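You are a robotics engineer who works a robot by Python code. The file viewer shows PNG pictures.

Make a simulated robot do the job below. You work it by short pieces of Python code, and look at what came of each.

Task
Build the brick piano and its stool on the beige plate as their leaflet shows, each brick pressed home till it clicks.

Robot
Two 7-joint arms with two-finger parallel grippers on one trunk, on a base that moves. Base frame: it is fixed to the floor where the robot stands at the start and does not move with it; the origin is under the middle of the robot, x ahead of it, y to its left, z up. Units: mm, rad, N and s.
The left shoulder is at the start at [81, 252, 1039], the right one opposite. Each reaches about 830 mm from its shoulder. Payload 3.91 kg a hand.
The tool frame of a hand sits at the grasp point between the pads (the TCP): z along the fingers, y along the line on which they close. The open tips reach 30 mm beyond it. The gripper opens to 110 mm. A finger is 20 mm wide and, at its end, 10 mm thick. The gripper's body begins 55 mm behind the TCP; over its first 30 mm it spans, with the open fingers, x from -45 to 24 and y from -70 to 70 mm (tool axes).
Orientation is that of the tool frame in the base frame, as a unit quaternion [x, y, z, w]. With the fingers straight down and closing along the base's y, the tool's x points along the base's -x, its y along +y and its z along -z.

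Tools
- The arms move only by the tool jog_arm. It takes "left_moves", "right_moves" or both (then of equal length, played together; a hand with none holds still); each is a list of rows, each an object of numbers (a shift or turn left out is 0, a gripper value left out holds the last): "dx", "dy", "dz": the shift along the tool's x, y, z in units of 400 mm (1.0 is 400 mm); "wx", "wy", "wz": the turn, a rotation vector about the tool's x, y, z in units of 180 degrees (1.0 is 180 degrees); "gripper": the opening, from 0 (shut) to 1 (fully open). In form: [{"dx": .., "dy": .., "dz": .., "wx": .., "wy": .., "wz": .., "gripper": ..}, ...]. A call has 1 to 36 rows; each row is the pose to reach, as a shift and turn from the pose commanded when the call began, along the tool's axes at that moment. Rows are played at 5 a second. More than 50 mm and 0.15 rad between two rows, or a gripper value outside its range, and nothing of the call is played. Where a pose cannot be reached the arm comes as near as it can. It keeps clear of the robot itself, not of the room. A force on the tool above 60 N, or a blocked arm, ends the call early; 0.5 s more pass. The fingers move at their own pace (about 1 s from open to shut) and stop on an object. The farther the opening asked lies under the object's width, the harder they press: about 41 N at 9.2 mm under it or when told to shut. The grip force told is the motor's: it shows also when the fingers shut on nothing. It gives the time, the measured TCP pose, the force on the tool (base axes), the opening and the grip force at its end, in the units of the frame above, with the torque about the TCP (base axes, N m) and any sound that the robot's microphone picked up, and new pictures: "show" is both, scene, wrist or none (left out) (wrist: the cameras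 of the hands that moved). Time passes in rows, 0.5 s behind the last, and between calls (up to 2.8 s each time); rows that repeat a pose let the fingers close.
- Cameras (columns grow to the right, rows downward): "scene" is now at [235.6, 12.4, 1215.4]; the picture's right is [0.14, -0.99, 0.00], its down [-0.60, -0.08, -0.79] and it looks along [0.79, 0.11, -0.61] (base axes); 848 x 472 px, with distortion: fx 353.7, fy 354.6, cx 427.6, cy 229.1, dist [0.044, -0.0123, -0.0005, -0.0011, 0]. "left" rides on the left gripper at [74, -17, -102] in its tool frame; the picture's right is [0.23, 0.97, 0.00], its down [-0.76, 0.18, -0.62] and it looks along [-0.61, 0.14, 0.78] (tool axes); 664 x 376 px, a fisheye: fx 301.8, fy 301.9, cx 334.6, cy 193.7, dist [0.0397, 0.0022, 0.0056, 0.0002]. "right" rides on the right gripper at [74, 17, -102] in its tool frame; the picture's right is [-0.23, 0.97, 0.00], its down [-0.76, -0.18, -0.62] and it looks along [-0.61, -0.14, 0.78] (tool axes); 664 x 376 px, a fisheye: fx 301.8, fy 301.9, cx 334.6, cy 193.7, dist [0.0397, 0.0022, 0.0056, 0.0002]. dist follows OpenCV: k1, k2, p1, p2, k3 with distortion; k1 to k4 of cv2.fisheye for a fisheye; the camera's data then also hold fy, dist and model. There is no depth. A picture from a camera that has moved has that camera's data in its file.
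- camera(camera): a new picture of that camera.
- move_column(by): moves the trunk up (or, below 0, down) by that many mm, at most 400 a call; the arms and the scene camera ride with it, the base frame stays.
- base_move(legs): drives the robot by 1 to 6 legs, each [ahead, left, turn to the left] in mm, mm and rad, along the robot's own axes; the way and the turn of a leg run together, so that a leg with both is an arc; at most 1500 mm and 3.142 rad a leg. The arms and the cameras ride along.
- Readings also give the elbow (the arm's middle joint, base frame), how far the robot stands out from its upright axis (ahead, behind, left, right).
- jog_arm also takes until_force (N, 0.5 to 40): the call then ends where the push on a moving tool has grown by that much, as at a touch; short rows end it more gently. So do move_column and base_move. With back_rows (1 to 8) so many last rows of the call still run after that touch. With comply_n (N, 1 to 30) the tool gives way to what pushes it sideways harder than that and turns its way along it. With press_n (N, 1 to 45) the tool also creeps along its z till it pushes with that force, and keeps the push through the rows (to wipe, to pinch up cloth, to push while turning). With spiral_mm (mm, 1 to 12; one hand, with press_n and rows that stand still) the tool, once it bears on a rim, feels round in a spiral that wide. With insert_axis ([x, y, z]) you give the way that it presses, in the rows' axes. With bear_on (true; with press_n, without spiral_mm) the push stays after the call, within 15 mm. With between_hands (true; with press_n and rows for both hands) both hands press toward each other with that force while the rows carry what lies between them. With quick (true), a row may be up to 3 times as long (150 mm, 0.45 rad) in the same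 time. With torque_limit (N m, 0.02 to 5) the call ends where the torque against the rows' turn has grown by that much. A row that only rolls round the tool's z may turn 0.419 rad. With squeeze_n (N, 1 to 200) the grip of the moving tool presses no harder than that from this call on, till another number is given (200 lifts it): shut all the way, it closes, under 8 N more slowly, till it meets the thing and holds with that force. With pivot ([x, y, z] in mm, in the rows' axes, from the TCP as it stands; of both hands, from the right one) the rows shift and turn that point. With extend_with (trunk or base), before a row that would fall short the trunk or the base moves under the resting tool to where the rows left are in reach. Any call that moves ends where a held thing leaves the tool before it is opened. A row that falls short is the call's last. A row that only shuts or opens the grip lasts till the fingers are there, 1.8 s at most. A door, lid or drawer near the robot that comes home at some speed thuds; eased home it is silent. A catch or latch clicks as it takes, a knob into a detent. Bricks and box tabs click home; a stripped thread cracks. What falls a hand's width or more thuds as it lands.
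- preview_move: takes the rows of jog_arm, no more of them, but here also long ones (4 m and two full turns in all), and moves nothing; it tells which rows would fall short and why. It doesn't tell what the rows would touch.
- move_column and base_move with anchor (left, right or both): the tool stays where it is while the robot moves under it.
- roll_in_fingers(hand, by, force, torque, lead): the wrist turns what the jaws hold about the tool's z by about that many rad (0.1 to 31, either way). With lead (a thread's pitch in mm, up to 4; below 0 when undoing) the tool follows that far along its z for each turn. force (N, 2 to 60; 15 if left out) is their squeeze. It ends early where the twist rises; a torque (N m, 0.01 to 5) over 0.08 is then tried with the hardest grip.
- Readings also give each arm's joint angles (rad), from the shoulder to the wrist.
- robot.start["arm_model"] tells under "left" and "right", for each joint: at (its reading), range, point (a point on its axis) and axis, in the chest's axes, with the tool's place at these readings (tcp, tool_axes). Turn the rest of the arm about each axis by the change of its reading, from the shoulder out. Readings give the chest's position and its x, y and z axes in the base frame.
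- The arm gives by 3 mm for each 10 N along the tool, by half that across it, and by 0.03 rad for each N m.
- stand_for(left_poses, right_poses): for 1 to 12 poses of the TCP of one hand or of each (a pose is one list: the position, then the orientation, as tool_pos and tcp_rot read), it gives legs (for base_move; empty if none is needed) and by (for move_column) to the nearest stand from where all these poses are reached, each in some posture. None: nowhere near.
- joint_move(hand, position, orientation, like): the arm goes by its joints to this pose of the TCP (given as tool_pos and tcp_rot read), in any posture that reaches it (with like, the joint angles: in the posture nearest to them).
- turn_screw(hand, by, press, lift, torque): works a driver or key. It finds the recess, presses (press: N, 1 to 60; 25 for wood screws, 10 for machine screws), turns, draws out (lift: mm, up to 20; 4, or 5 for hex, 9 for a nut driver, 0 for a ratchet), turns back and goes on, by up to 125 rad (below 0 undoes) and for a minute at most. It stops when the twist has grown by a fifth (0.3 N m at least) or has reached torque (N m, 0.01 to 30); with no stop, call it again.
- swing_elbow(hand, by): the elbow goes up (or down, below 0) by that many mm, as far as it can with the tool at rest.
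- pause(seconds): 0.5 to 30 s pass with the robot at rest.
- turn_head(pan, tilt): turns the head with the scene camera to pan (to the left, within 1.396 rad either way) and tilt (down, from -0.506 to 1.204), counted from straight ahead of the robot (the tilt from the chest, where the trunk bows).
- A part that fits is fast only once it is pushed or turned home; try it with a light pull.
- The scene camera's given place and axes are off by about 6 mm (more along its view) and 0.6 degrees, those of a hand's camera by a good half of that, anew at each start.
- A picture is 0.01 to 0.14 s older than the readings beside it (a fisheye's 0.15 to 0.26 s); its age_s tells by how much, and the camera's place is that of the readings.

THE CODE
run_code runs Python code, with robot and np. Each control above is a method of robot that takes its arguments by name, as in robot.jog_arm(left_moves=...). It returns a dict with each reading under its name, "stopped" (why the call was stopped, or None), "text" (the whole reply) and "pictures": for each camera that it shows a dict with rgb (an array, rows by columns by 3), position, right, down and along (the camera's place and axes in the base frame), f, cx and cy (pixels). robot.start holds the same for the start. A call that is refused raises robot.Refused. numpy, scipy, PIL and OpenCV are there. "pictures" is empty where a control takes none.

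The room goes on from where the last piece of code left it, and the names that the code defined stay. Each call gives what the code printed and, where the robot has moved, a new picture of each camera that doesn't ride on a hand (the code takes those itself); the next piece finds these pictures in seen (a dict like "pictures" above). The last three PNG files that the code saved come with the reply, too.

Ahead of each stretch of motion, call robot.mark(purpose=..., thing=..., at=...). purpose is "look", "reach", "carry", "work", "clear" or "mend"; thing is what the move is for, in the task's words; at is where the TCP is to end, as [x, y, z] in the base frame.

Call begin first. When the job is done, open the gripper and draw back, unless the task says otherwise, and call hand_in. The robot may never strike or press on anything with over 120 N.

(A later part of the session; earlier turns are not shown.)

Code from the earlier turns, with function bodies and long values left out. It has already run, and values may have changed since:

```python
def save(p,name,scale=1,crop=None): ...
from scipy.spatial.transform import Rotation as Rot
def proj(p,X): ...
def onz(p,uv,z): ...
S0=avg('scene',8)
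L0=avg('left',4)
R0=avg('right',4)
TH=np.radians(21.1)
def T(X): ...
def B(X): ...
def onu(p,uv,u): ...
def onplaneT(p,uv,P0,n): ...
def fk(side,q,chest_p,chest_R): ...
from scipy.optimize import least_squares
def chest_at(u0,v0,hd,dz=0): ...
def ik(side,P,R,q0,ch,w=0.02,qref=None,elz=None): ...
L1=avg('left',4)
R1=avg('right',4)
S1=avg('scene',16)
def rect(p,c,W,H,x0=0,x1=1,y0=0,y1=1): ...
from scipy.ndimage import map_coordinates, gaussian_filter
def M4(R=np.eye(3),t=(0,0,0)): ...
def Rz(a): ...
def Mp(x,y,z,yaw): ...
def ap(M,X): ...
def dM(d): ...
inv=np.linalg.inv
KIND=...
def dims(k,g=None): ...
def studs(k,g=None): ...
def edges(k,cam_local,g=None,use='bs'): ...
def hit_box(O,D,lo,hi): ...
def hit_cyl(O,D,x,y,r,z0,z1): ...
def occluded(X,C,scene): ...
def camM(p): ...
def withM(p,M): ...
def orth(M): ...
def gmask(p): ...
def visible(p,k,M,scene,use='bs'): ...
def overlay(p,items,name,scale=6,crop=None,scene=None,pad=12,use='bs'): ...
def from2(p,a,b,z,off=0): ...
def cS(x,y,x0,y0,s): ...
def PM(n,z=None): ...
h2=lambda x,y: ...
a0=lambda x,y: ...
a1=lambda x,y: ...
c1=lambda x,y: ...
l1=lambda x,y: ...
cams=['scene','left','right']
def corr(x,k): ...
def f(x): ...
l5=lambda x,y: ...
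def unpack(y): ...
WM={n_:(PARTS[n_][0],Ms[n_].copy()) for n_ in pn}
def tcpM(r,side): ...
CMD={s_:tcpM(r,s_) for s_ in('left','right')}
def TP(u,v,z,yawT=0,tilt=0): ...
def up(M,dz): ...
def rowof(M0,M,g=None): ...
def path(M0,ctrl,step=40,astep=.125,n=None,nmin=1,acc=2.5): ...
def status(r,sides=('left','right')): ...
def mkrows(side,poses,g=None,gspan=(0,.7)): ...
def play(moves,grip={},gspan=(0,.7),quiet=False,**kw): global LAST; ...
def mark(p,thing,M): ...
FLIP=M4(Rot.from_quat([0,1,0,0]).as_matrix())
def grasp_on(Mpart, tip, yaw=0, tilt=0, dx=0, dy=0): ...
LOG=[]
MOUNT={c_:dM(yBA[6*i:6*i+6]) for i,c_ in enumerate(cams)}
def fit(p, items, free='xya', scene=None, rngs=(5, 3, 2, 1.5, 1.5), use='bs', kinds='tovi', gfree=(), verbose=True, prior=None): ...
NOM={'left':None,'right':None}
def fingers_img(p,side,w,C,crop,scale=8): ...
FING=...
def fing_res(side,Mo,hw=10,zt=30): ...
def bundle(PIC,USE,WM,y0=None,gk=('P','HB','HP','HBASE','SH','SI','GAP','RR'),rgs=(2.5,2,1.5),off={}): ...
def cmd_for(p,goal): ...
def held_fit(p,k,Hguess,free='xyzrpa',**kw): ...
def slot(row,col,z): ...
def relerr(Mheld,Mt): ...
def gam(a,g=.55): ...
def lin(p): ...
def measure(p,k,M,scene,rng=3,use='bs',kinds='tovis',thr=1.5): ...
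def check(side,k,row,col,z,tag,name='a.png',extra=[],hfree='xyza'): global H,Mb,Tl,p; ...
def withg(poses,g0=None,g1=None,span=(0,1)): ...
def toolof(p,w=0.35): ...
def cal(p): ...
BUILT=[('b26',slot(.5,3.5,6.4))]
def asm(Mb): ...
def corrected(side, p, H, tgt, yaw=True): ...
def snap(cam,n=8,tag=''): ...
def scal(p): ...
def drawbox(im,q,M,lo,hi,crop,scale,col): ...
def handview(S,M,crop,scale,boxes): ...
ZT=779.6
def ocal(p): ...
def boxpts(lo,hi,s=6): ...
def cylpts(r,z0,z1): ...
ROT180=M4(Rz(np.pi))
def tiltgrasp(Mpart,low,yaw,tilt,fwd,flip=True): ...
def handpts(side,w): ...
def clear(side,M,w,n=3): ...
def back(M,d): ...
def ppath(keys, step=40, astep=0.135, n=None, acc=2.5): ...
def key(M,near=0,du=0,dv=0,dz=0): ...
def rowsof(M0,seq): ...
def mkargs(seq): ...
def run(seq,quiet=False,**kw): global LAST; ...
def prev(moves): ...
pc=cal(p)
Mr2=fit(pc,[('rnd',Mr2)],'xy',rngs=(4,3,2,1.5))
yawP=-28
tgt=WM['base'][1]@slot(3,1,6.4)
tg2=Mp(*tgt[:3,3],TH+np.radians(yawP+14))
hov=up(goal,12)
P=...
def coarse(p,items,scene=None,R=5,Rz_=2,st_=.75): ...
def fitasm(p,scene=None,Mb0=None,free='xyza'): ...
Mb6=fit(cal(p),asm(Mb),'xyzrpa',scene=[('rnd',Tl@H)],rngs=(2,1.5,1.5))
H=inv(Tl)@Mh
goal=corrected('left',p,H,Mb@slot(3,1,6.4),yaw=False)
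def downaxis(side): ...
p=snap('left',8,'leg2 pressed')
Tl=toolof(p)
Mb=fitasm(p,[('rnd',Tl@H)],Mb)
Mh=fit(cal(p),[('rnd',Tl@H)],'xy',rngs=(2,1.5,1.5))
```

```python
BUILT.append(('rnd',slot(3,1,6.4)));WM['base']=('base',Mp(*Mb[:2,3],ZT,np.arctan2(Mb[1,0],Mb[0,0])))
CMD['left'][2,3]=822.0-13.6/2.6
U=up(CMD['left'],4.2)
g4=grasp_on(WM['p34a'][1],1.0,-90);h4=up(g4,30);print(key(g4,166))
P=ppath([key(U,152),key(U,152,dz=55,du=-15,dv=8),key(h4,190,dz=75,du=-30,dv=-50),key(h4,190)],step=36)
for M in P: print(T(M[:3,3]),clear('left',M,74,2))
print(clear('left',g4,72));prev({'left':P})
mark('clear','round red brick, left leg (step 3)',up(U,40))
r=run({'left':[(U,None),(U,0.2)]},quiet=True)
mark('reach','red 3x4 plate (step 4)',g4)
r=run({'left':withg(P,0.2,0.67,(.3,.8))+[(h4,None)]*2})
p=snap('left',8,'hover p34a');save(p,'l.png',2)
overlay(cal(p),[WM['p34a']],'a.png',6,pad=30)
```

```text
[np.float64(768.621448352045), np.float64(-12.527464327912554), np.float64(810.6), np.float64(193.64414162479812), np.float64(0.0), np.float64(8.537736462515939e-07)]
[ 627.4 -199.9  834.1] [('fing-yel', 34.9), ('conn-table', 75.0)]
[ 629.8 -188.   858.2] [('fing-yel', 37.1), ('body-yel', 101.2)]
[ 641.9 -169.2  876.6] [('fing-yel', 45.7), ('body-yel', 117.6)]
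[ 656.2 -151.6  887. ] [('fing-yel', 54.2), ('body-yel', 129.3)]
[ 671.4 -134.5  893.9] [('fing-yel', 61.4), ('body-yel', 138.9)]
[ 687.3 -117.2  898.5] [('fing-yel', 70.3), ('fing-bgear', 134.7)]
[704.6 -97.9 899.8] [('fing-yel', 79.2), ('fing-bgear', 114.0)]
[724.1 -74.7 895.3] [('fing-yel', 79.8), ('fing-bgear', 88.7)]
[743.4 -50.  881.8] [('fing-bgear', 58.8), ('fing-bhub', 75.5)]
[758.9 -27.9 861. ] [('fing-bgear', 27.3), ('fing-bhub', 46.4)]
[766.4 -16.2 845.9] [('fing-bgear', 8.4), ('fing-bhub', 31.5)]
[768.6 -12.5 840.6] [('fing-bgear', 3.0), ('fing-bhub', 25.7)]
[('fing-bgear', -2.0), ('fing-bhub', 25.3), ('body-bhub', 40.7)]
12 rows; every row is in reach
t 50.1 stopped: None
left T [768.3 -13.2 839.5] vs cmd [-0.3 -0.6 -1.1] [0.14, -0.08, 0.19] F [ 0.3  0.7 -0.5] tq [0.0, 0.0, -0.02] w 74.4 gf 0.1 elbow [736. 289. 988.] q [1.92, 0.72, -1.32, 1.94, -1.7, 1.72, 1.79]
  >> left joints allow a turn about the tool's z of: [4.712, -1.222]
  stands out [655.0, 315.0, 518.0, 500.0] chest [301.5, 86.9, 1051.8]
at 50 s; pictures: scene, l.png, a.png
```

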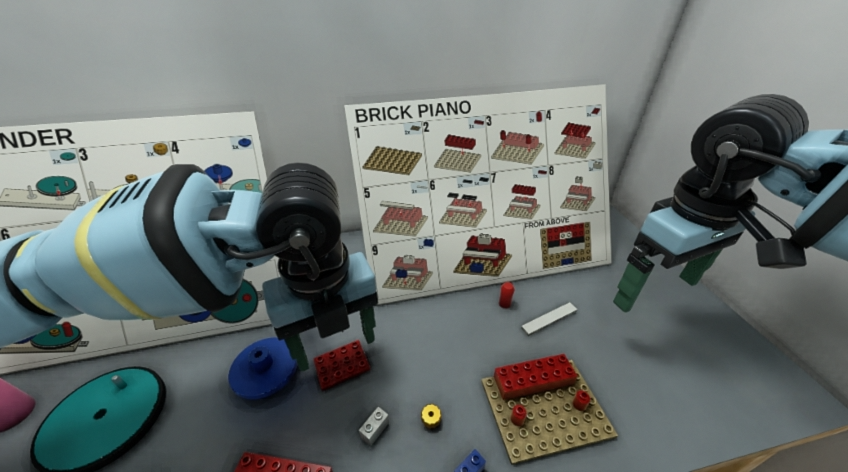

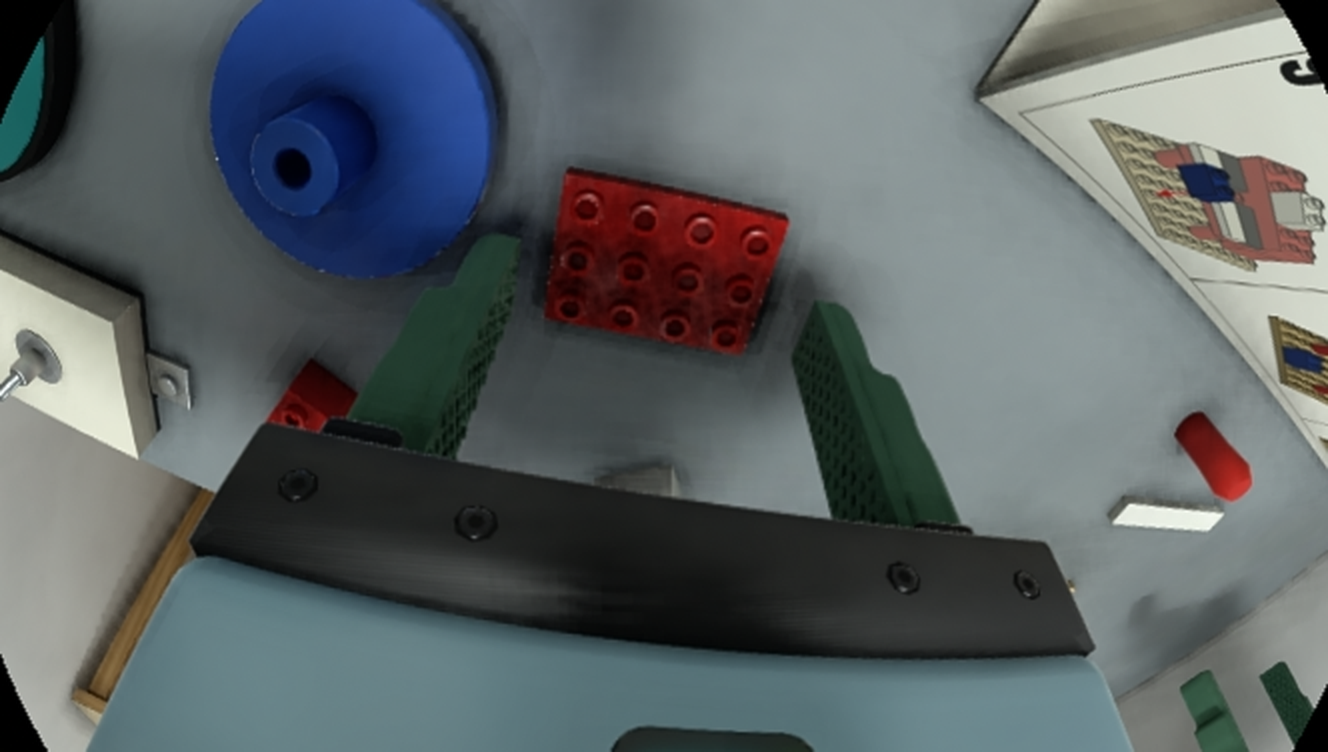

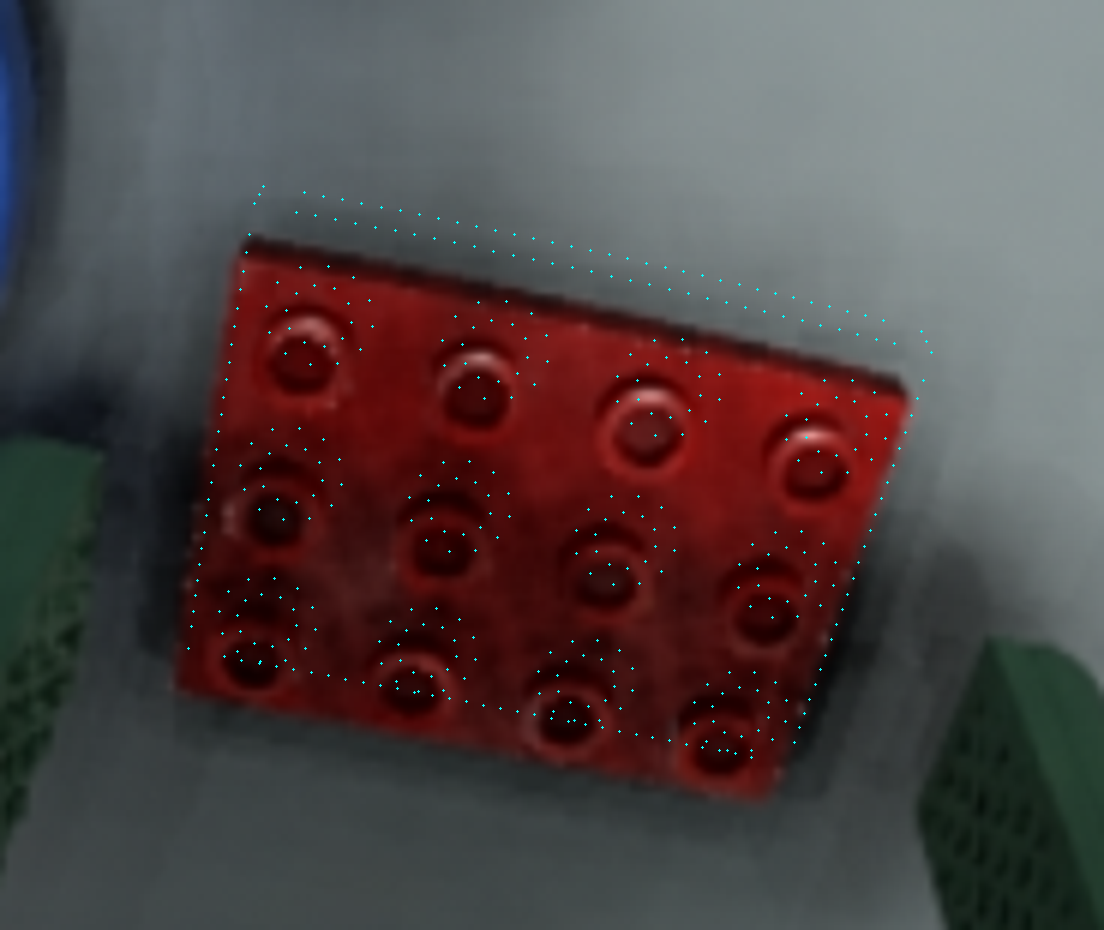

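```python
pc=cal(p);M=coarse(pc,[WM['p34a']],R=7,Rz_=0);M=fit(pc,[('p34',M)],'xyza',rngs=(3,2,1.5,1.5));print(T(M[:3,3]));Mp34=M
fit(pc,[('p34',M)],'xyza',rngs=(2,1.5,1.5),gfree=('HP','GAP','SH'))
TAG={q['tag']:q for q in LOG}
def basecam(q): return toolof(q,0.5)@NOM[q['name']] if 'cmd' in q and q['name']!='scene' else orth(camM(q))
INST={n_:([(WM[n_][0],np.eye(4))],WM[n_][1].copy()) for n_ in('r2','t2','p34a','white','t6','b26a','b26b','r1','blue')}
INST['base0']=([('base',np.eye(4))],Mp(*B([654.5,-252,0])[:2],ZT,TH-0.008))
INST['asmA']=([('base',np.eye(4))]+BUILT[:2],WM['base'][1].copy())
VIEWS=[(S0,['base0','b26b','b26a','p34a','white','blue','t6'],.6),(S1,['base0','b26b','p34a','white','t6','r1','r2','t2'],.6),(L0,['b26a','p34a','white'],.6),(L1,['base0','p34a','r2','t2','t6'],.6),(R0,['base0','p34a','white','blue'],.6),(R1,['b26b','t6','r1'],.6),
(TAG['hover b26b'],['b26b'],2),(TAG['grip b26b'],['b26b'],.7),(TAG['hover1'],['base0','r1','p34a','white'],2),(TAG['low1'],['base0','r1','p34a','white'],1),(TAG['leg1 topped'],['asmA'],.7),
(TAG['pre r2'],['r2','t2','t6'],1),(TAG['grip r2'],['t2'],.7),(TAG['hover leg2'],['asmA','white','p34a'],1.2),(TAG['leg2 pressed'],['asmA','white','p34a'],1.2),(TAG['hover p34a'],['p34a','t6'],.7)]
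OBSV=[]
for q,ns,sz in VIEWS:
    q.pop('_l',None);qc=withM(q,basecam(q)@MOUNT[q['name']]);gmask(qc);qc['_l']=lin(q);ob=[]
    held=[('b26',toolof(q)@orth(M4(FLIP[:3,:3],(-.66,-.42,34.7))))] if q.get('tag') in('hover1','low1') else []
    for n_ in ns:
        parts,M=INST[n_];it=lambda M:[(k,M@R_) for k,R_ in parts];dist=np.linalg.norm(qc['position']-M[:3,3])
        M=coarse(qc,it(M),held,R=6,Rz_=2 if n_[:3] in('bas','asm','b26') and dist<260 else 0,st_=1);M=fit(qc,it(M),'xyz' if parts[0][0]=='rnd' else 'xyza',scene=held,rngs=(2.5,2,1.5),verbose=False,prior=[.02,.02,.3,.02][:3 if parts[0][0]=='rnd' else 4])
        X=[];UV=[];NN=[];W=[]
        for (k,Mk),(_,R_) in zip(it(M),parts):
            idx,uv,nn,w=measure(qc,k,Mk,it(M)+held,1.5,kinds='tovi' if dist<260 or KIND[k][2]=='HB' else 'ti')
            if len(idx): X.append(ap(R_,edges(k,ap(inv(Mk),qc['position']))[0][idx]));UV.append(uv);NN.append(nn);W.append(w)
        if X:
            X,UV,NN,W=np.vstack(X),np.vstack(UV),np.vstack(NN),np.concatenate(W);res=((proj(qc,ap(M,X))-UV)*NN).sum(1);ok=np.abs(res)<.8
            ob.append((n_,X[ok],UV[ok],NN[ok],W[ok]*min(1,np.sqrt(60/max(1,ok.sum())))));print(q.get('tag',q['name']),n_,T(M[:3,3]),ok.sum(),len(ok),end=' | ')
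    print();OBSV.append(ob)
```

```text
fit d [-0.08, 0.53, 0.87] [0.0, 0.0, -0.08] n 274 med 0.16 {}
[763.8 -12.9 780.5]
fit d [0.0, 0.03, 0.18] [0.0, 0.0, 0.01] n 276 med 0.14 {'HP': 6.42, 'GAP': 0.25, 'SH': 4.15}
scene base0 [ 653.7 -252.7  775.6] 642 672 | scene b26b [ 745.2 -483.4  776.7] 264 279 | scene b26a [642.9  47.9 779. ] 273 281 | scene p34a [761.8 -14.3 779.9] 185 202 | scene white [670.9 -48.8 779.9] 82 97 | scene blue [ 609.7 -141.   775.5] 100 109 | scene t6 [ 763.9 -319.4  780.2] 112 112 | 
scene base0 [ 654.1 -252.9  775.2] 695 704 | scene b26b [ 746.7 -484.   776.3] 280 298 | scene p34a [764.3 -14.5 779.1] 223 226 | scene white [675.7 -48.7 774.2] 102 108 | scene t6 [ 769.  -321.5  776.9] 112 112 | scene r1 [ 692.6 -358.4  779.4] 74 75 | scene r2 [934.8 -30.8 779.3] 69 71 | scene t2 [925.9  12.8 779.1] 42 47 | 
left b26a [644.7  49.6 780.9] 237 284 | left p34a [765.1 -13.2 780.3] 161 174 | left white [674.5 -47.5 779.7] 86 100 | 
left base0 [ 656.3 -251.4  777.8] 338 348 | left p34a [768.9 -13.4 777.1] 206 229 | left r2 [938.7 -28.7 779.6] 65 73 | left t2 [927.2  15.8 783.1] 47 47 | left t6 [ 772.4 -321.8  777.1] 112 112 | 
right base0 [ 652.  -253.2  780.2] 347 432 | right p34a [766.5 -14.  777.7] 127 146 | right white [668.4 -55.5 786. ] 82 101 | right blue [ 608.3 -141.7  779.6] 88 105 | 
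right b26b [ 747.8 -485.   779.9] 250 292 | right t6 [ 771.1 -322.7  778.5] 112 112 | right r1 [ 695.1 -361.4  787.4] 66 79 | 
hover b26b b26b [ 746.6 -486.   777.2] 308 312 | 
grip b26b b26b [ 746.6 -486.9  778.5] 287 294 | 
hover1 base0 [ 654.1 -252.3  776.9] 318 342 | hover1 r1 [ 695.  -362.1  775.5] 69 71 | hover1 p34a [766.7 -14.5 777.4] 176 179 | hover1 white [667.7 -68.  792.2] 45 64 | 
low1 base0 [ 654.  -252.5  778.1] 334 352 | low1 r1 [ 694.3 -362.6  777.6] 66 74 | low1 p34a [768.9 -14.  775.8] 155 164 | low1 white [675.9 -50.6 778.5] 39 49 | 
leg1 topped asmA [ 653.2 -251.2  779.7] 633 670 | 
pre r2 r2 [936.8 -29.6 780.7] 79 82 | pre r2 t2 [928.   13.8 779.9] 35 37 | pre r2 t6 [ 770.7 -318.6  779.9] 112 112 | 
grip r2 t2 [927.3  15.8 774.2] 57 67 | 
hover leg2 asmA [ 651.5 -249.6  776.9] 734 760 | hover leg2 white [673.9 -46.1 775.6] 105 108 | hover leg2 p34a [765.3 -12.3 776.2] 174 177 | 
leg2 pressed asmA [ 651.4 -250.3  778.8] 750 779 | leg2 pressed white [674.  -46.6 778.2] 105 108 | leg2 pressed p34a [765.5 -12.6 778.4] 113 114 | 
hover p34a p34a [763.7 -12.6 780.4] 265 270 | hover p34a t6 [ 767.8 -319.4  781.2] 112 112 |
at 50 s; pictures: none, as the robot has not moved
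```

```python
bad={(4,'white'),(8,'white'),(0,'white'),(0,'p34a'),(5,'r1')}
ins=list(INST);nv=len(VIEWS);BC=[basecam(q) for q,_,_ in VIEWS]
def fing_res2(side,Mo,hw,zt,yy):
    q=withM(L0 if side=='left' else R0,NOM[side]@Mo);e=[]
    for a,b,c_,sg in FING[side]:
        uv=proj(q,[(hw,sg*yy,zt),(-hw,sg*yy,zt)]);e+=list((uv-[a,b]).ravel())
    return np.array(e)
def m6(M): return np.r_[M[:3,3],Rot.from_matrix(M[:3,:3]).as_rotvec()]
y0=np.r_[np.ravel([m6(MOUNT[c_]) for c_ in cams]),np.zeros(6*nv),ZT,9.4,29,55.5,np.ravel([[INST[n_][1][0,3],INST[n_][1][1,3],np.arctan2(INST[n_][1][1,0],INST[n_][1][0,0])] for n_ in ins])];a=18+6*nv
def un(y): return {c_:dM(y[6*i:6*i+6]) for i,c_ in enumerate(cams)},{n_:Mp(v[0],v[1],y[a],v[2]) for n_,v in zip(ins,y[a+4:].reshape(-1,3))}
def toolv(y,j): nm=VIEWS[j][0]['name'];N=NOM.get(nm,np.eye(4));d=y[18+6*j:24+6*j];return M4(t=d[:3])@BC[j]@inv(N)@dM(np.r_[0,0,0,d[3:]]),N
def f3(y):
    Mo,Ms=un(y);e=[]
    for j,((q,ns,sz),ob) in enumerate(zip(VIEWS,OBSV)):
        Tl_,N=toolv(y,j);qc=withM(q,Tl_@N@Mo[q['name']])
        for n_,X,UV,NN,W in ob:
            if (j,n_) not in bad: e.append(((proj(qc,ap(Ms[n_],X))-UV)*NN).sum(1)*W/.7)
        e.append(y[18+6*j:24+6*j]/[.6,.6,sz,.002,.002,.002])
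    e+=[y[:6]/[5,5,6,.008,.008,.008],y[6:18]/np.tile([3,3,3.5,.005,.005,.005],2),(y[a+1:a+4]-[9.5,29.3,55.5])/[.5,1,.7],(y[a+6::3]-y0[a+6::3])*.1]
    e+=[fing_res2(s_,Mo[s_],*y[a+1:a+4])/.4 for s_ in FING]
    e.append([(toolv(y,10)[0][2,3]-y[a]-60.05)/.2])
    return np.concatenate(e)
s=least_squares(f3,y0,x_scale='jac',loss='soft_l1',max_nfev=15);y=s.x;Mo,Ms=un(y);print(s.cost,'ZT',y[a],'finger',y[a+1:a+4])
for c_ in cams: print(c_,m6(Mo[c_])[:3],np.degrees(m6(Mo[c_])[3:]).round(2).tolist(),'old',m6(MOUNT[c_])[:3],np.degrees(m6(MOUNT[c_])[3:]).round(2).tolist())
for j,(q,_,_) in enumerate(VIEWS): print(q.get('tag',q['name']),y[18+6*j:21+6*j],np.degrees(y[21+6*j:24+6*j]).round(2).tolist())
for s_ in FING: print(s_,fing_res2(s_,Mo[s_],*y[a+1:a+4]))
for n_ in ins: print(n_,T(Ms[n_][:3,3]),round(np.degrees(np.arctan2(Ms[n_][1,0],Ms[n_][0,0])-TH),1))
```

```text
240.1027146140093 ZT 778.7946808171315 finger [ 9.5 28.5 55.6]
scene [-11.5  -0.3   1.4] [-0.52, 0.05, 0.12] old [-9.9  1.1  3.6] [-0.55, -0.04, 0.2]
left [ 1.2  0.9 -1.9] [0.35, 0.02, 0.22] old [ 1.   1.4 -1.5] [0.34, 0.03, 0.24]
right [3.  2.9 3.1] [0.58, 0.43, 0.34] old [3.  3.3 3.5] [0.54, 0.37, 0.38]
scene [-0.1  0.2  0.2] [0.04, 0.02, 0.01]
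scene [0.2 0.7 0.6] [-0.02, 0.07, -0.02]
left [ 0.4  0.1 -0.5] [0.01, -0.05, -0.06]
left [-1.5 -0.8  1.1] [0.02, -0.02, 0.07]
right [0.7 0.2 0.2] [-0.03, -0.08, 0.02]
right [-0.3 -0.1  0. ] [0.01, 0.04, 0.01]
hover b26b [0.5 0.7 1.6] [-0.03, 0.02, 0.0]
grip b26b [0.2 1.6 0.3] [0.0, 0.03, -0.03]
hover1 [0.2 0.2 2. ] [0.06, -0.03, -0.03]
low1 [0.2 0.3 0.8] [-0.37, -0.1, -0.38]
leg1 topped [-0.3  0.  -0.8] [0.02, -0.01, 0.02]
pre r2 [-0.1  0.1  0.2] [-0.05, -0.06, -0.03]
grip r2 [ 1.3 -0.8  2.7] [0.01, -0.0, -0.02]
hover leg2 [ 0.7 -0.7  1.8] [-0.0, -0.08, 0.12]
leg2 pressed [ 0.6 -0.1 -0.6] [-0.02, 0.07, 0.05]
hover p34a [ 2.3 -0.2 -1.4] [0.0, 0.0, 0.05]
right [-0.9 -0.3  0.1 -0.1  0.1 -0.1 -0.3  0.2]
left [ 0.1  0.5 -0.2 -0.1 -0.   0.  -0.1 -0.2]
r2 [937.8 -29.9 778.8] -39.7
t2 [928.6  14.2 778.8] -9.8
p34a [766.4 -13.4 778.8] -76.5
white [674.8 -47.7 778.8] 40.4
t6 [ 769.8 -321.9  778.8] 14.6
b26a [645.6  49.5 778.8] -22.2
b26b [ 747.  -484.8  778.8] -43.3
r1 [ 694.2 -360.6  778.8] 6.9
blue [ 609.3 -140.3  778.8] 26.8
base0 [ 653.7 -251.9  778.8] -0.4
asmA [ 652.4 -250.7  778.8] -0.8
at 50 s; pictures: none, as the robot has not moved
```

```python
MOUNT.update(Mo);ZT=779.2
for n_ in('t2','white','t6','b26a','blue'): WM[n_]=(WM[n_][0],Ms[n_])
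pc=cal(p);Mp34=fit(pc,[('p34',Mp34)],'xyza',rngs=(3,2,1.5,1.5));print(T(Mp34[:3,3]))
rim=[h2(494,130),h2(470,225),h2(420,268),h2(350,276),h2(270,243),h2(212,130),h2(240,25),h2(460,25)]
for hh in(10,15,20,25):
    Xr=T(onz(pc,rim,Mp34[2,3]+hh));s_=least_squares(lambda c:np.hypot(Xr[:,0]-c[0],Xr[:,1]-c[1])-c[2],[775,79,44]);print(hh,s_.x,'gap to plate end',(np.hypot(*(T(ap(Mp34,[-31.75,0,0]))[:2]-s_.x[:2]))-s_.x[2]).round(1))
```

```text
fit d [-0.07, 0.66, -0.01] [0.0, 0.0, 0.02] n 274 med 0.15 {}
[764.4 -12.7 780.5]
10 [767.4  85.9  44.8] gap to plate end 23.7
15 [769.6  83.8  43.4] gap to plate end 23.5
20 [771.9  81.7  41.9] gap to plate end 23.3
25 [774.2  79.6  40.5] gap to plate end 23.3
at 50 s; pictures: none, as the robot has not moved
```

```python
g4=cmd_for(p,grasp_on(Mp34,1.1,-90))
r=run({'left':withg(path(CMD['left'],[up(g4,10),g4],step=11),.67,.64,(0,.6))+[(g4,None),(g4,0)]})
p=snap('left',8,'grip p34a');Tl=toolof(p)
H=held_fit(p,'p34',inv(Tl)@Mp34,'xyza',rngs=(4,3,2,1.5,1.5));held_fit(p,'p34',H,'xyzrpa',rngs=(2,1.5,1.5))
overlay(cal(p),[('p34',Tl@H)],'a.png',6,pad=30)
```

```text
t 52.2 stopped: None
left T [763.2 -13.9 811.7] vs cmd [-1.4 -0.4 -0.1] [0.17, -0.09, 0.09] F [ 0.4 -0.3  0.5] tq [0.0, 0.0, 0.01] w 62.7 gf 40.6 elbow [734. 292. 974.] q [1.9, 0.72, -1.37, 1.94, -1.74, 1.67, 1.8]
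  >> left joints allow a turn about the tool's z of: [4.712, -1.222]
  stands out [655.0, 315.0, 517.0, 500.0] chest [300.7, 86.6, 1050.5]
fit d [0.49, 0.06, -0.44] [0.0, 0.0, -0.0] n 259 med 0.19 {}
 held [0.06, 0.13, 31.43] [-0.03, -0.02, -89.96]
fit d [0.05, -0.02, -0.03] [-0.02, -0.32, 0.12] n 260 med 0.18 {}
 held [0.04, 0.17, 31.45] [-0.27, -0.29, -90.08]
at 52 s; pictures: scene, a.png
```

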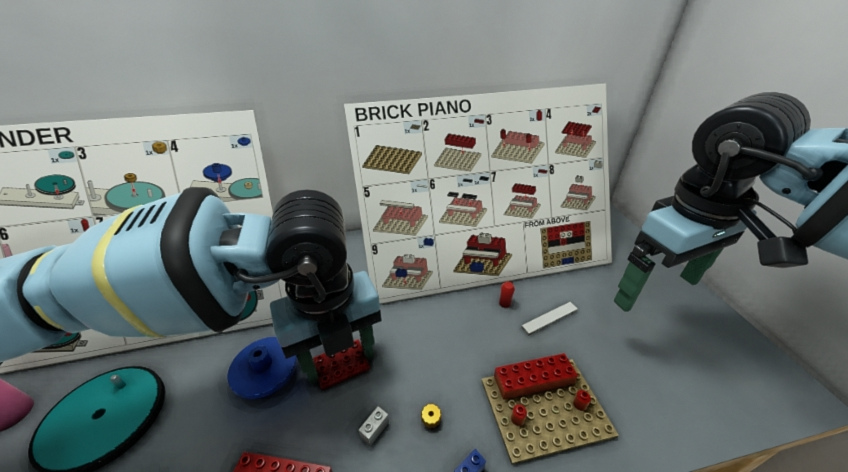

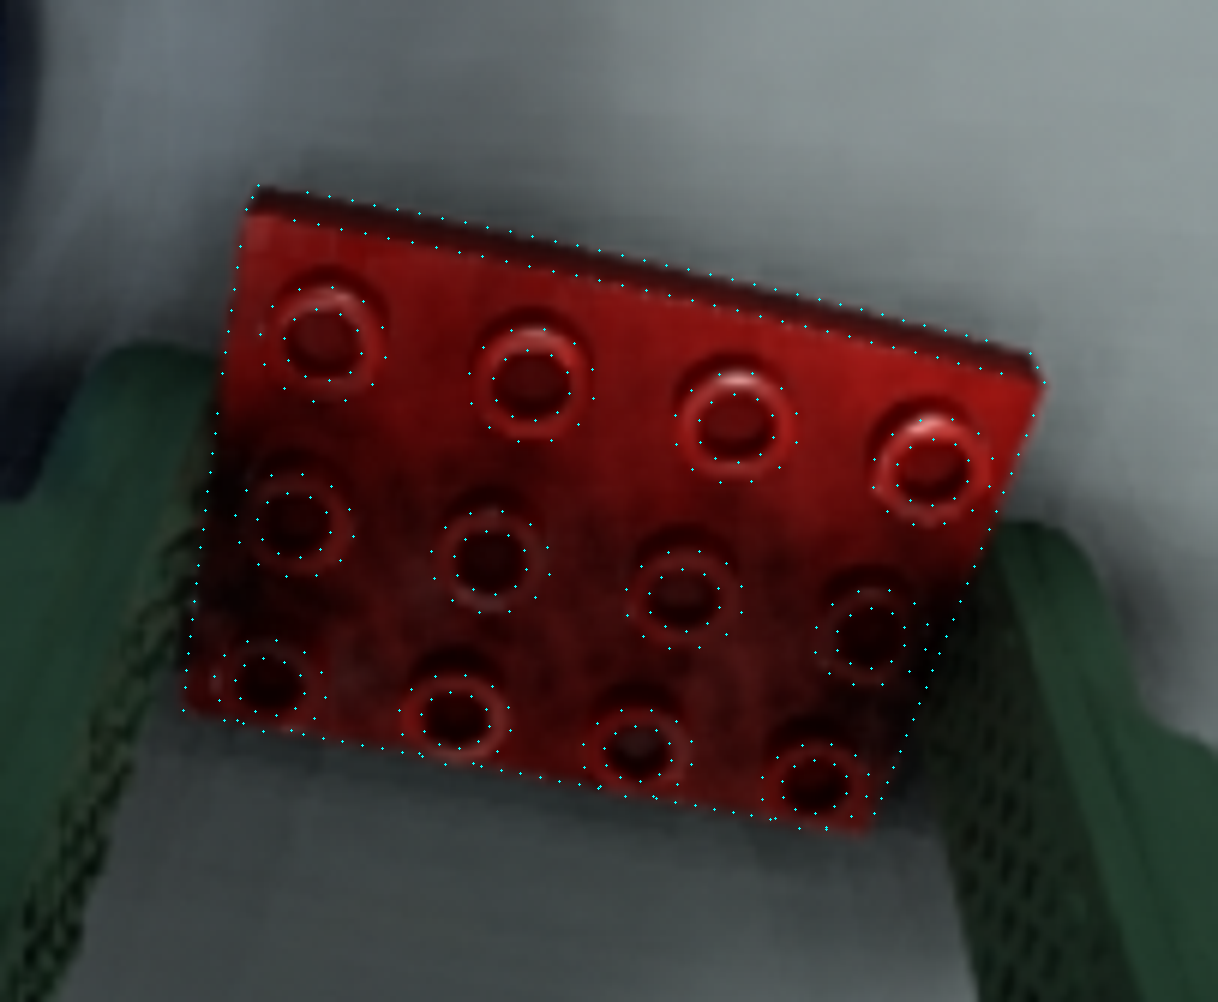

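```python
WM['base']=('base',Mp(*B([652,-250.5,0])[:2],ZT,TH+np.radians(-.78)))
SL=slot(1.5,5,25.6)@ROT180
goal=cmd_for(p,WM['base'][1]@SL@inv(H));hov=up(goal,12);print(key(goal,90))
P=ppath([key(CMD['left'],190),key(CMD['left'],190,dz=80,dv=-10),key(goal,90,dz=65,dv=15),key(hov,90)],step=36)
print([T(M[:3,3]).round().tolist() for M in P]);print(min(clear('left',M,63,1)[0][1] for M in P))
prev({'left':P+[goal]})
```

```text
[np.float64(667.9397304660374), np.float64(-275.0498382145841), np.float64(836.7614276486661), np.float64(89.28932682040534), np.float64(-36.74983861958926), np.float64(0.07913536103649282)]
[[764.0, -16.0, 825.0], [761.0, -27.0, 850.0], [754.0, -47.0, 870.0], [747.0, -65.0, 881.0], [740.0, -82.0, 888.0], [733.0, -100.0, 892.0], [726.0, -117.0, 895.0], [719.0, -134.0, 896.0], [712.0, -151.0, 897.0], [706.0, -168.0, 897.0], [699.0, -185.0, 896.0], [692.0, -203.0, 895.0], [685.0, -221.0, 891.0], [678.0, -240.0, 885.0], [671.0, -261.0, 872.0], [668.0, -273.0, 855.0], [668.0, -275.0, 849.0]]
6.5
18 rows; every row is in reach
at 52 s; pictures: scene
```

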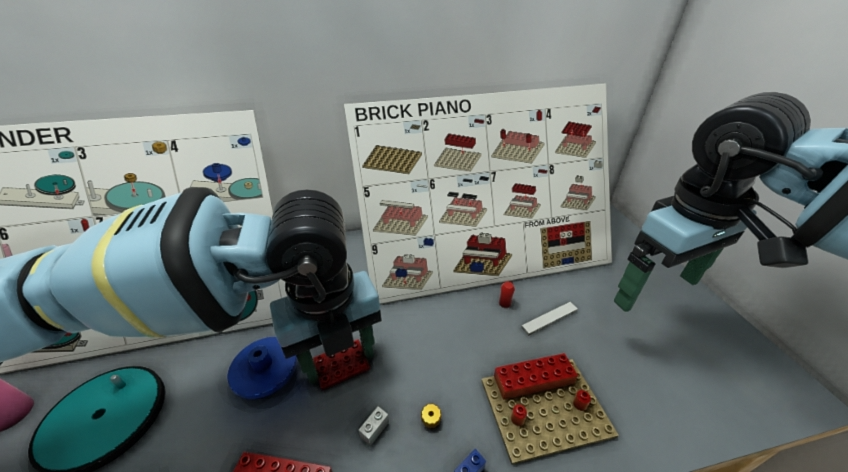

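```python
PR=ppath([key(CMD['right']),[745,-485,900,-5,0,0]],n=8)
mark('carry','red 3x4 plate (step 4)',goal)
r=run({'left':withg(P)+[(hov,None)]*2,'right':withg(PR)})
def align(side,k,SL,tag,hfree='xyza',name='a.png'):
    global p,Tl,H,Mb
    p=snap(side,8,tag);Tl=toolof(p)
    if hfree: H=held_fit(p,k,H,hfree,rngs=(2.5,2,1.5,1.5))
    sc=[(k,Tl@H)];Mb=fitasm(p,sc);Mb6=fit(cal(p),asm(Mb),'xyzrpa',scene=sc,rngs=(2,1.5,1.5))
    E=relerr(Tl@H,Mb@SL);relerr(Tl@H,Mb6@SL);overlay(cal(p),asm(Mb)+sc,name,6);return E
E=align('left','p34',SL,'hover p34 place1');save(p,'l.png',2)
```

```text
t 56.1 stopped: None
left T [ 666.1 -276.   848.2] vs cmd [-1.8 -0.9 -0.6] [0.07, 0.14, 0.03] F [ 0.2 -0.6  0.5] tq [0.0, 0.0, 0.0] w 62.7 gf 40.7 elbow [ 702.   30. 1015.] q [2.08, -0.09, -1.48, 1.34, -1.67, 1.65, 0.2]
right T [ 745.3 -485.3  898.9] vs cmd [ 0.3 -0.3 -1.1] [0.0, 0.0, -0.11] F [-0.2  0.2 -1. ] tq [0.0, -0.02, 0.01] w 109.9 gf 0.1 elbow [ 441. -535. 1056.] q [2.19, 0.63, -1.48, 1.25, -1.58, 1.69, -2.8]
  >> left joints allow a turn about the tool's z of: [3.142, -2.793]
  >> right joints allow a turn about the tool's z of: [5.76, -0.175]
  stands out [684.0, 316.0, 311.0, 495.0] chest [300.7, 86.6, 1050.3]
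fit d [-0.06, -0.13, -0.24] [0.0, 0.0, -0.02] n 248 med 0.19 {}
 held [-0.07, 0.07, 31.67] [-0.03, -0.02, -89.94]
fit d [0.02, 0.61, -0.97] [0.0, 0.0, 0.37] n 533 med 0.27 {}
 base at [ 653.1 -250.   780.2] -0.41
fit d [0.04, -0.03, 0.05] [-0.01, -0.14, -0.04] n 534 med 0.26 {}
 held vs slot [0.96, 0.88, 11.26] [0.09, 0.09, -0.37]
 held vs slot [0.89, 0.85, 11.17] [0.07, -0.05, -0.34]
at 56 s; pictures: scene, a.png, l.png
```

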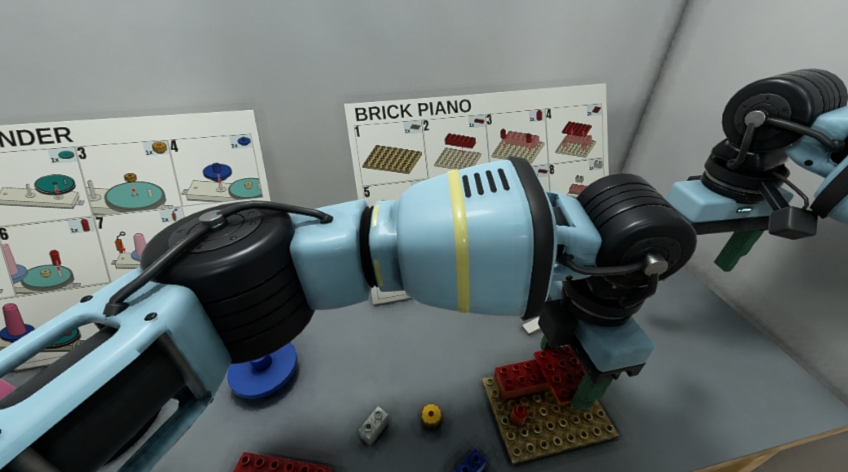

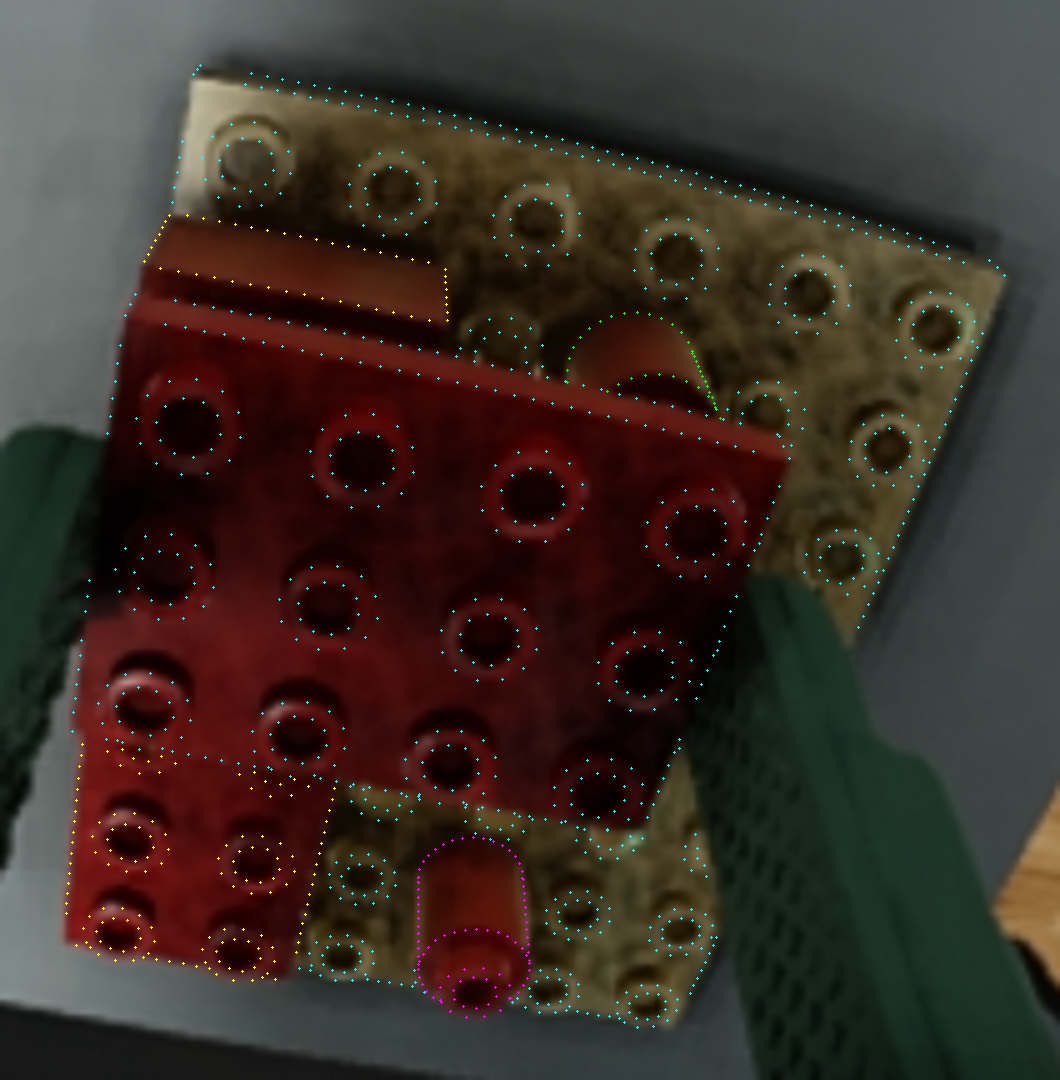

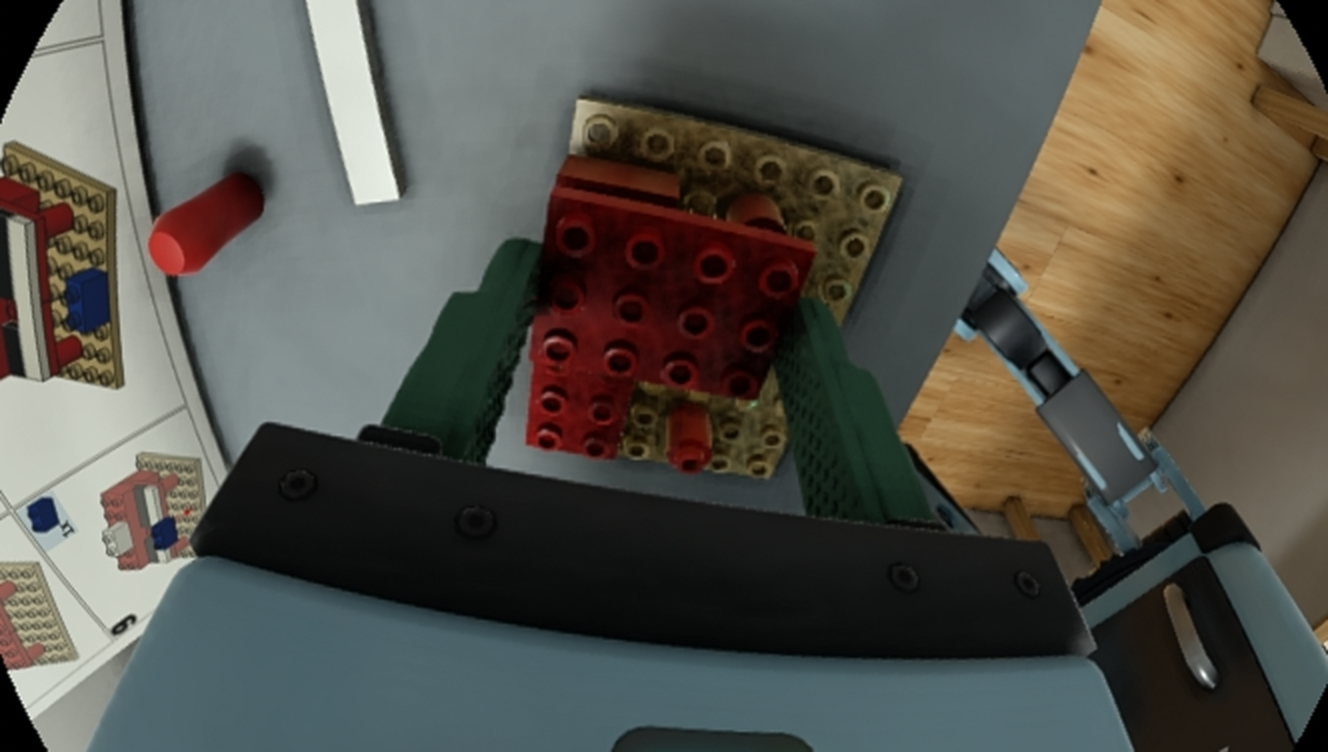

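```python
def setpress(side,k,SL,F,thing,rows=7,gap=5.3,name='a.png',yaw=True):
    global goal,p,Tl,Mb,r
    goal=corrected(side,p,H,Mb@SL,yaw=yaw)
    r=run({side:withg(path(CMD[side],[up(goal,gap)],n=2))},quiet=True)
    mark('work',thing,goal)
    r=run({side:[(CMD[side],None)]*rows},press_n=F,insert_axis=downaxis(side));rr=r
    CMD[side]=goal.copy()
    p=snap(side,8,'pressed '+thing);Tl=toolof(p)
    H2=held_fit(p,k,H,'xyza',rngs=(2.5,2,1.5,1.5));sc=[(k,Tl@H2)]
    Mb=fitasm(p,sc,Mb);E=relerr(Tl@H2,Mb@SL);overlay(cal(p),asm(Mb)+sc,name,6);return rr
r=setpress('left','p34',SL,32,'red 3x4 plate (step 4)')
```

```text
t 58.5 stopped: None
left T [ 668.  -274.7  836.6] vs cmd [-0.9 -0.5 -6.2] [0.42, 0.45, -0.01] F [ 0.3  3.3 31.1] tq [0.12, 0.07, 0.01] w 62.7 gf 41.4 elbow [ 703.   33. 1011.] q [2.06, -0.08, -1.49, 1.34, -1.69, 1.63, 0.21]
  >> left joints allow a turn about the tool's z of: [3.142, -2.793]
  >> heard: click
  stands out [682.0, 317.0, 312.0, 494.0] chest [298.8, 88.1, 1050.5]
fit d [-0.03, 0.24, 0.56] [0.0, 0.0, -0.22] n 249 med 0.21 {}
 held [0.17, 0.04, 31.11] [-0.03, -0.02, -89.72]
fit d [0.19, 0.38, -1.03] [0.0, 0.0, -0.01] n 544 med 0.28 {}
 base at [ 653.3 -250.2  781.2] -0.43
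 held vs slot [-0.1, 0.06, -0.03] [0.21, 0.2, -0.14]
at 59 s; pictures: scene, a.png
```

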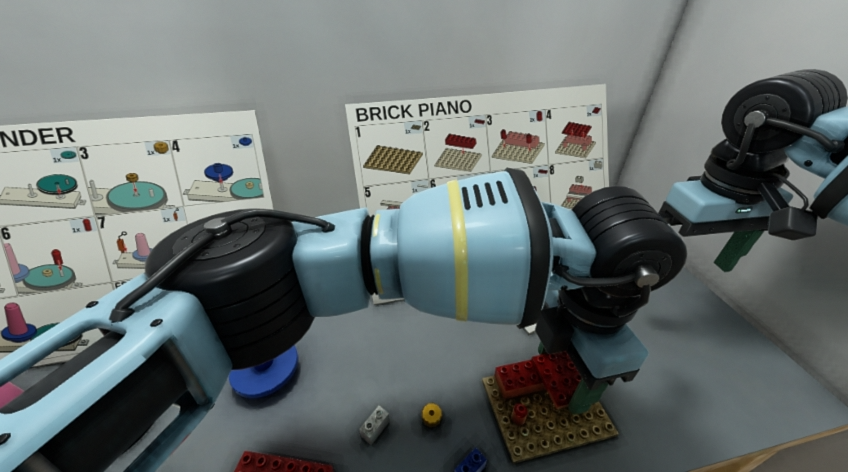

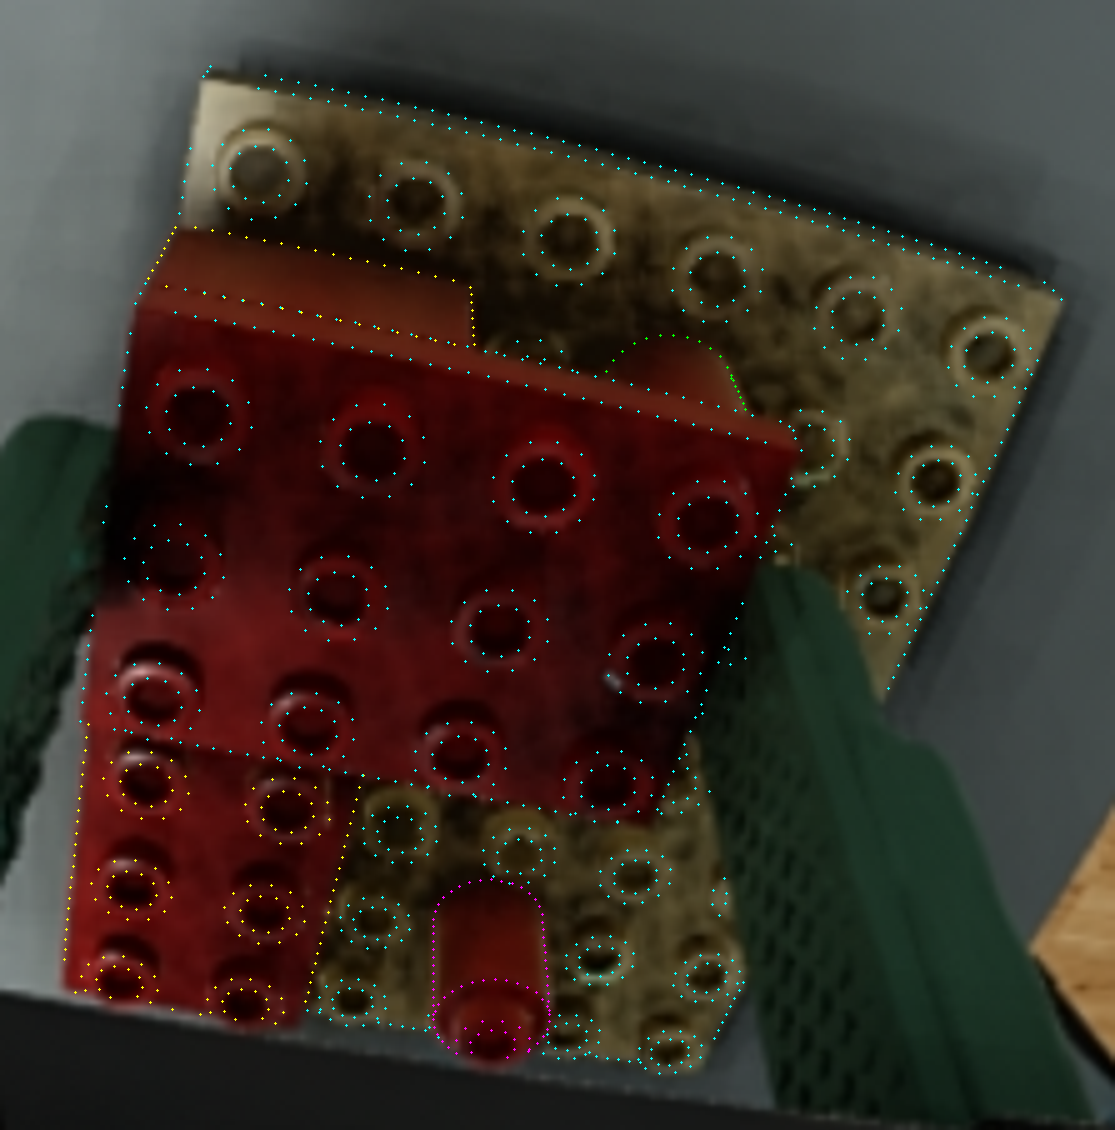

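```python
BUILT.append(('p34',slot(1.5,5,25.6)));WM['base']=('base',Mp(*B([652.8,-250.2,0])[:2],ZT,TH+np.radians(-.55)))
pc=cal(TAG['hover p34 place1'] if 'hover p34 place1' in TAG else LOG[-2])
print(T(onz(pc,[h2(1160,425),h2(1240,290),h2(1320,180),h2(1000,515),h2(1060,520)],0)))
l0c=ocal(L0);print(T(onz(l0c,[h2(968,3),h2(968,110)],0)))
save(gam(L0['rgb'],.8),'a.png',4,(440,0,664,200))
save(gam(LOG[-2]['rgb'],.8),'b.png',4,(440,0,664,376))
```

```text
[[-779.8  225.4    0. ]
 [-727.3 -191.2    0. ]
 [-786.5 -515.     0. ]
 [-455.   619.7    0. ]
 [-690.8  615.8    0. ]]
[[544.5 607.3   0. ]
 [745.7 614.    0. ]]
at 59 s; pictures: a.png, b.png
```

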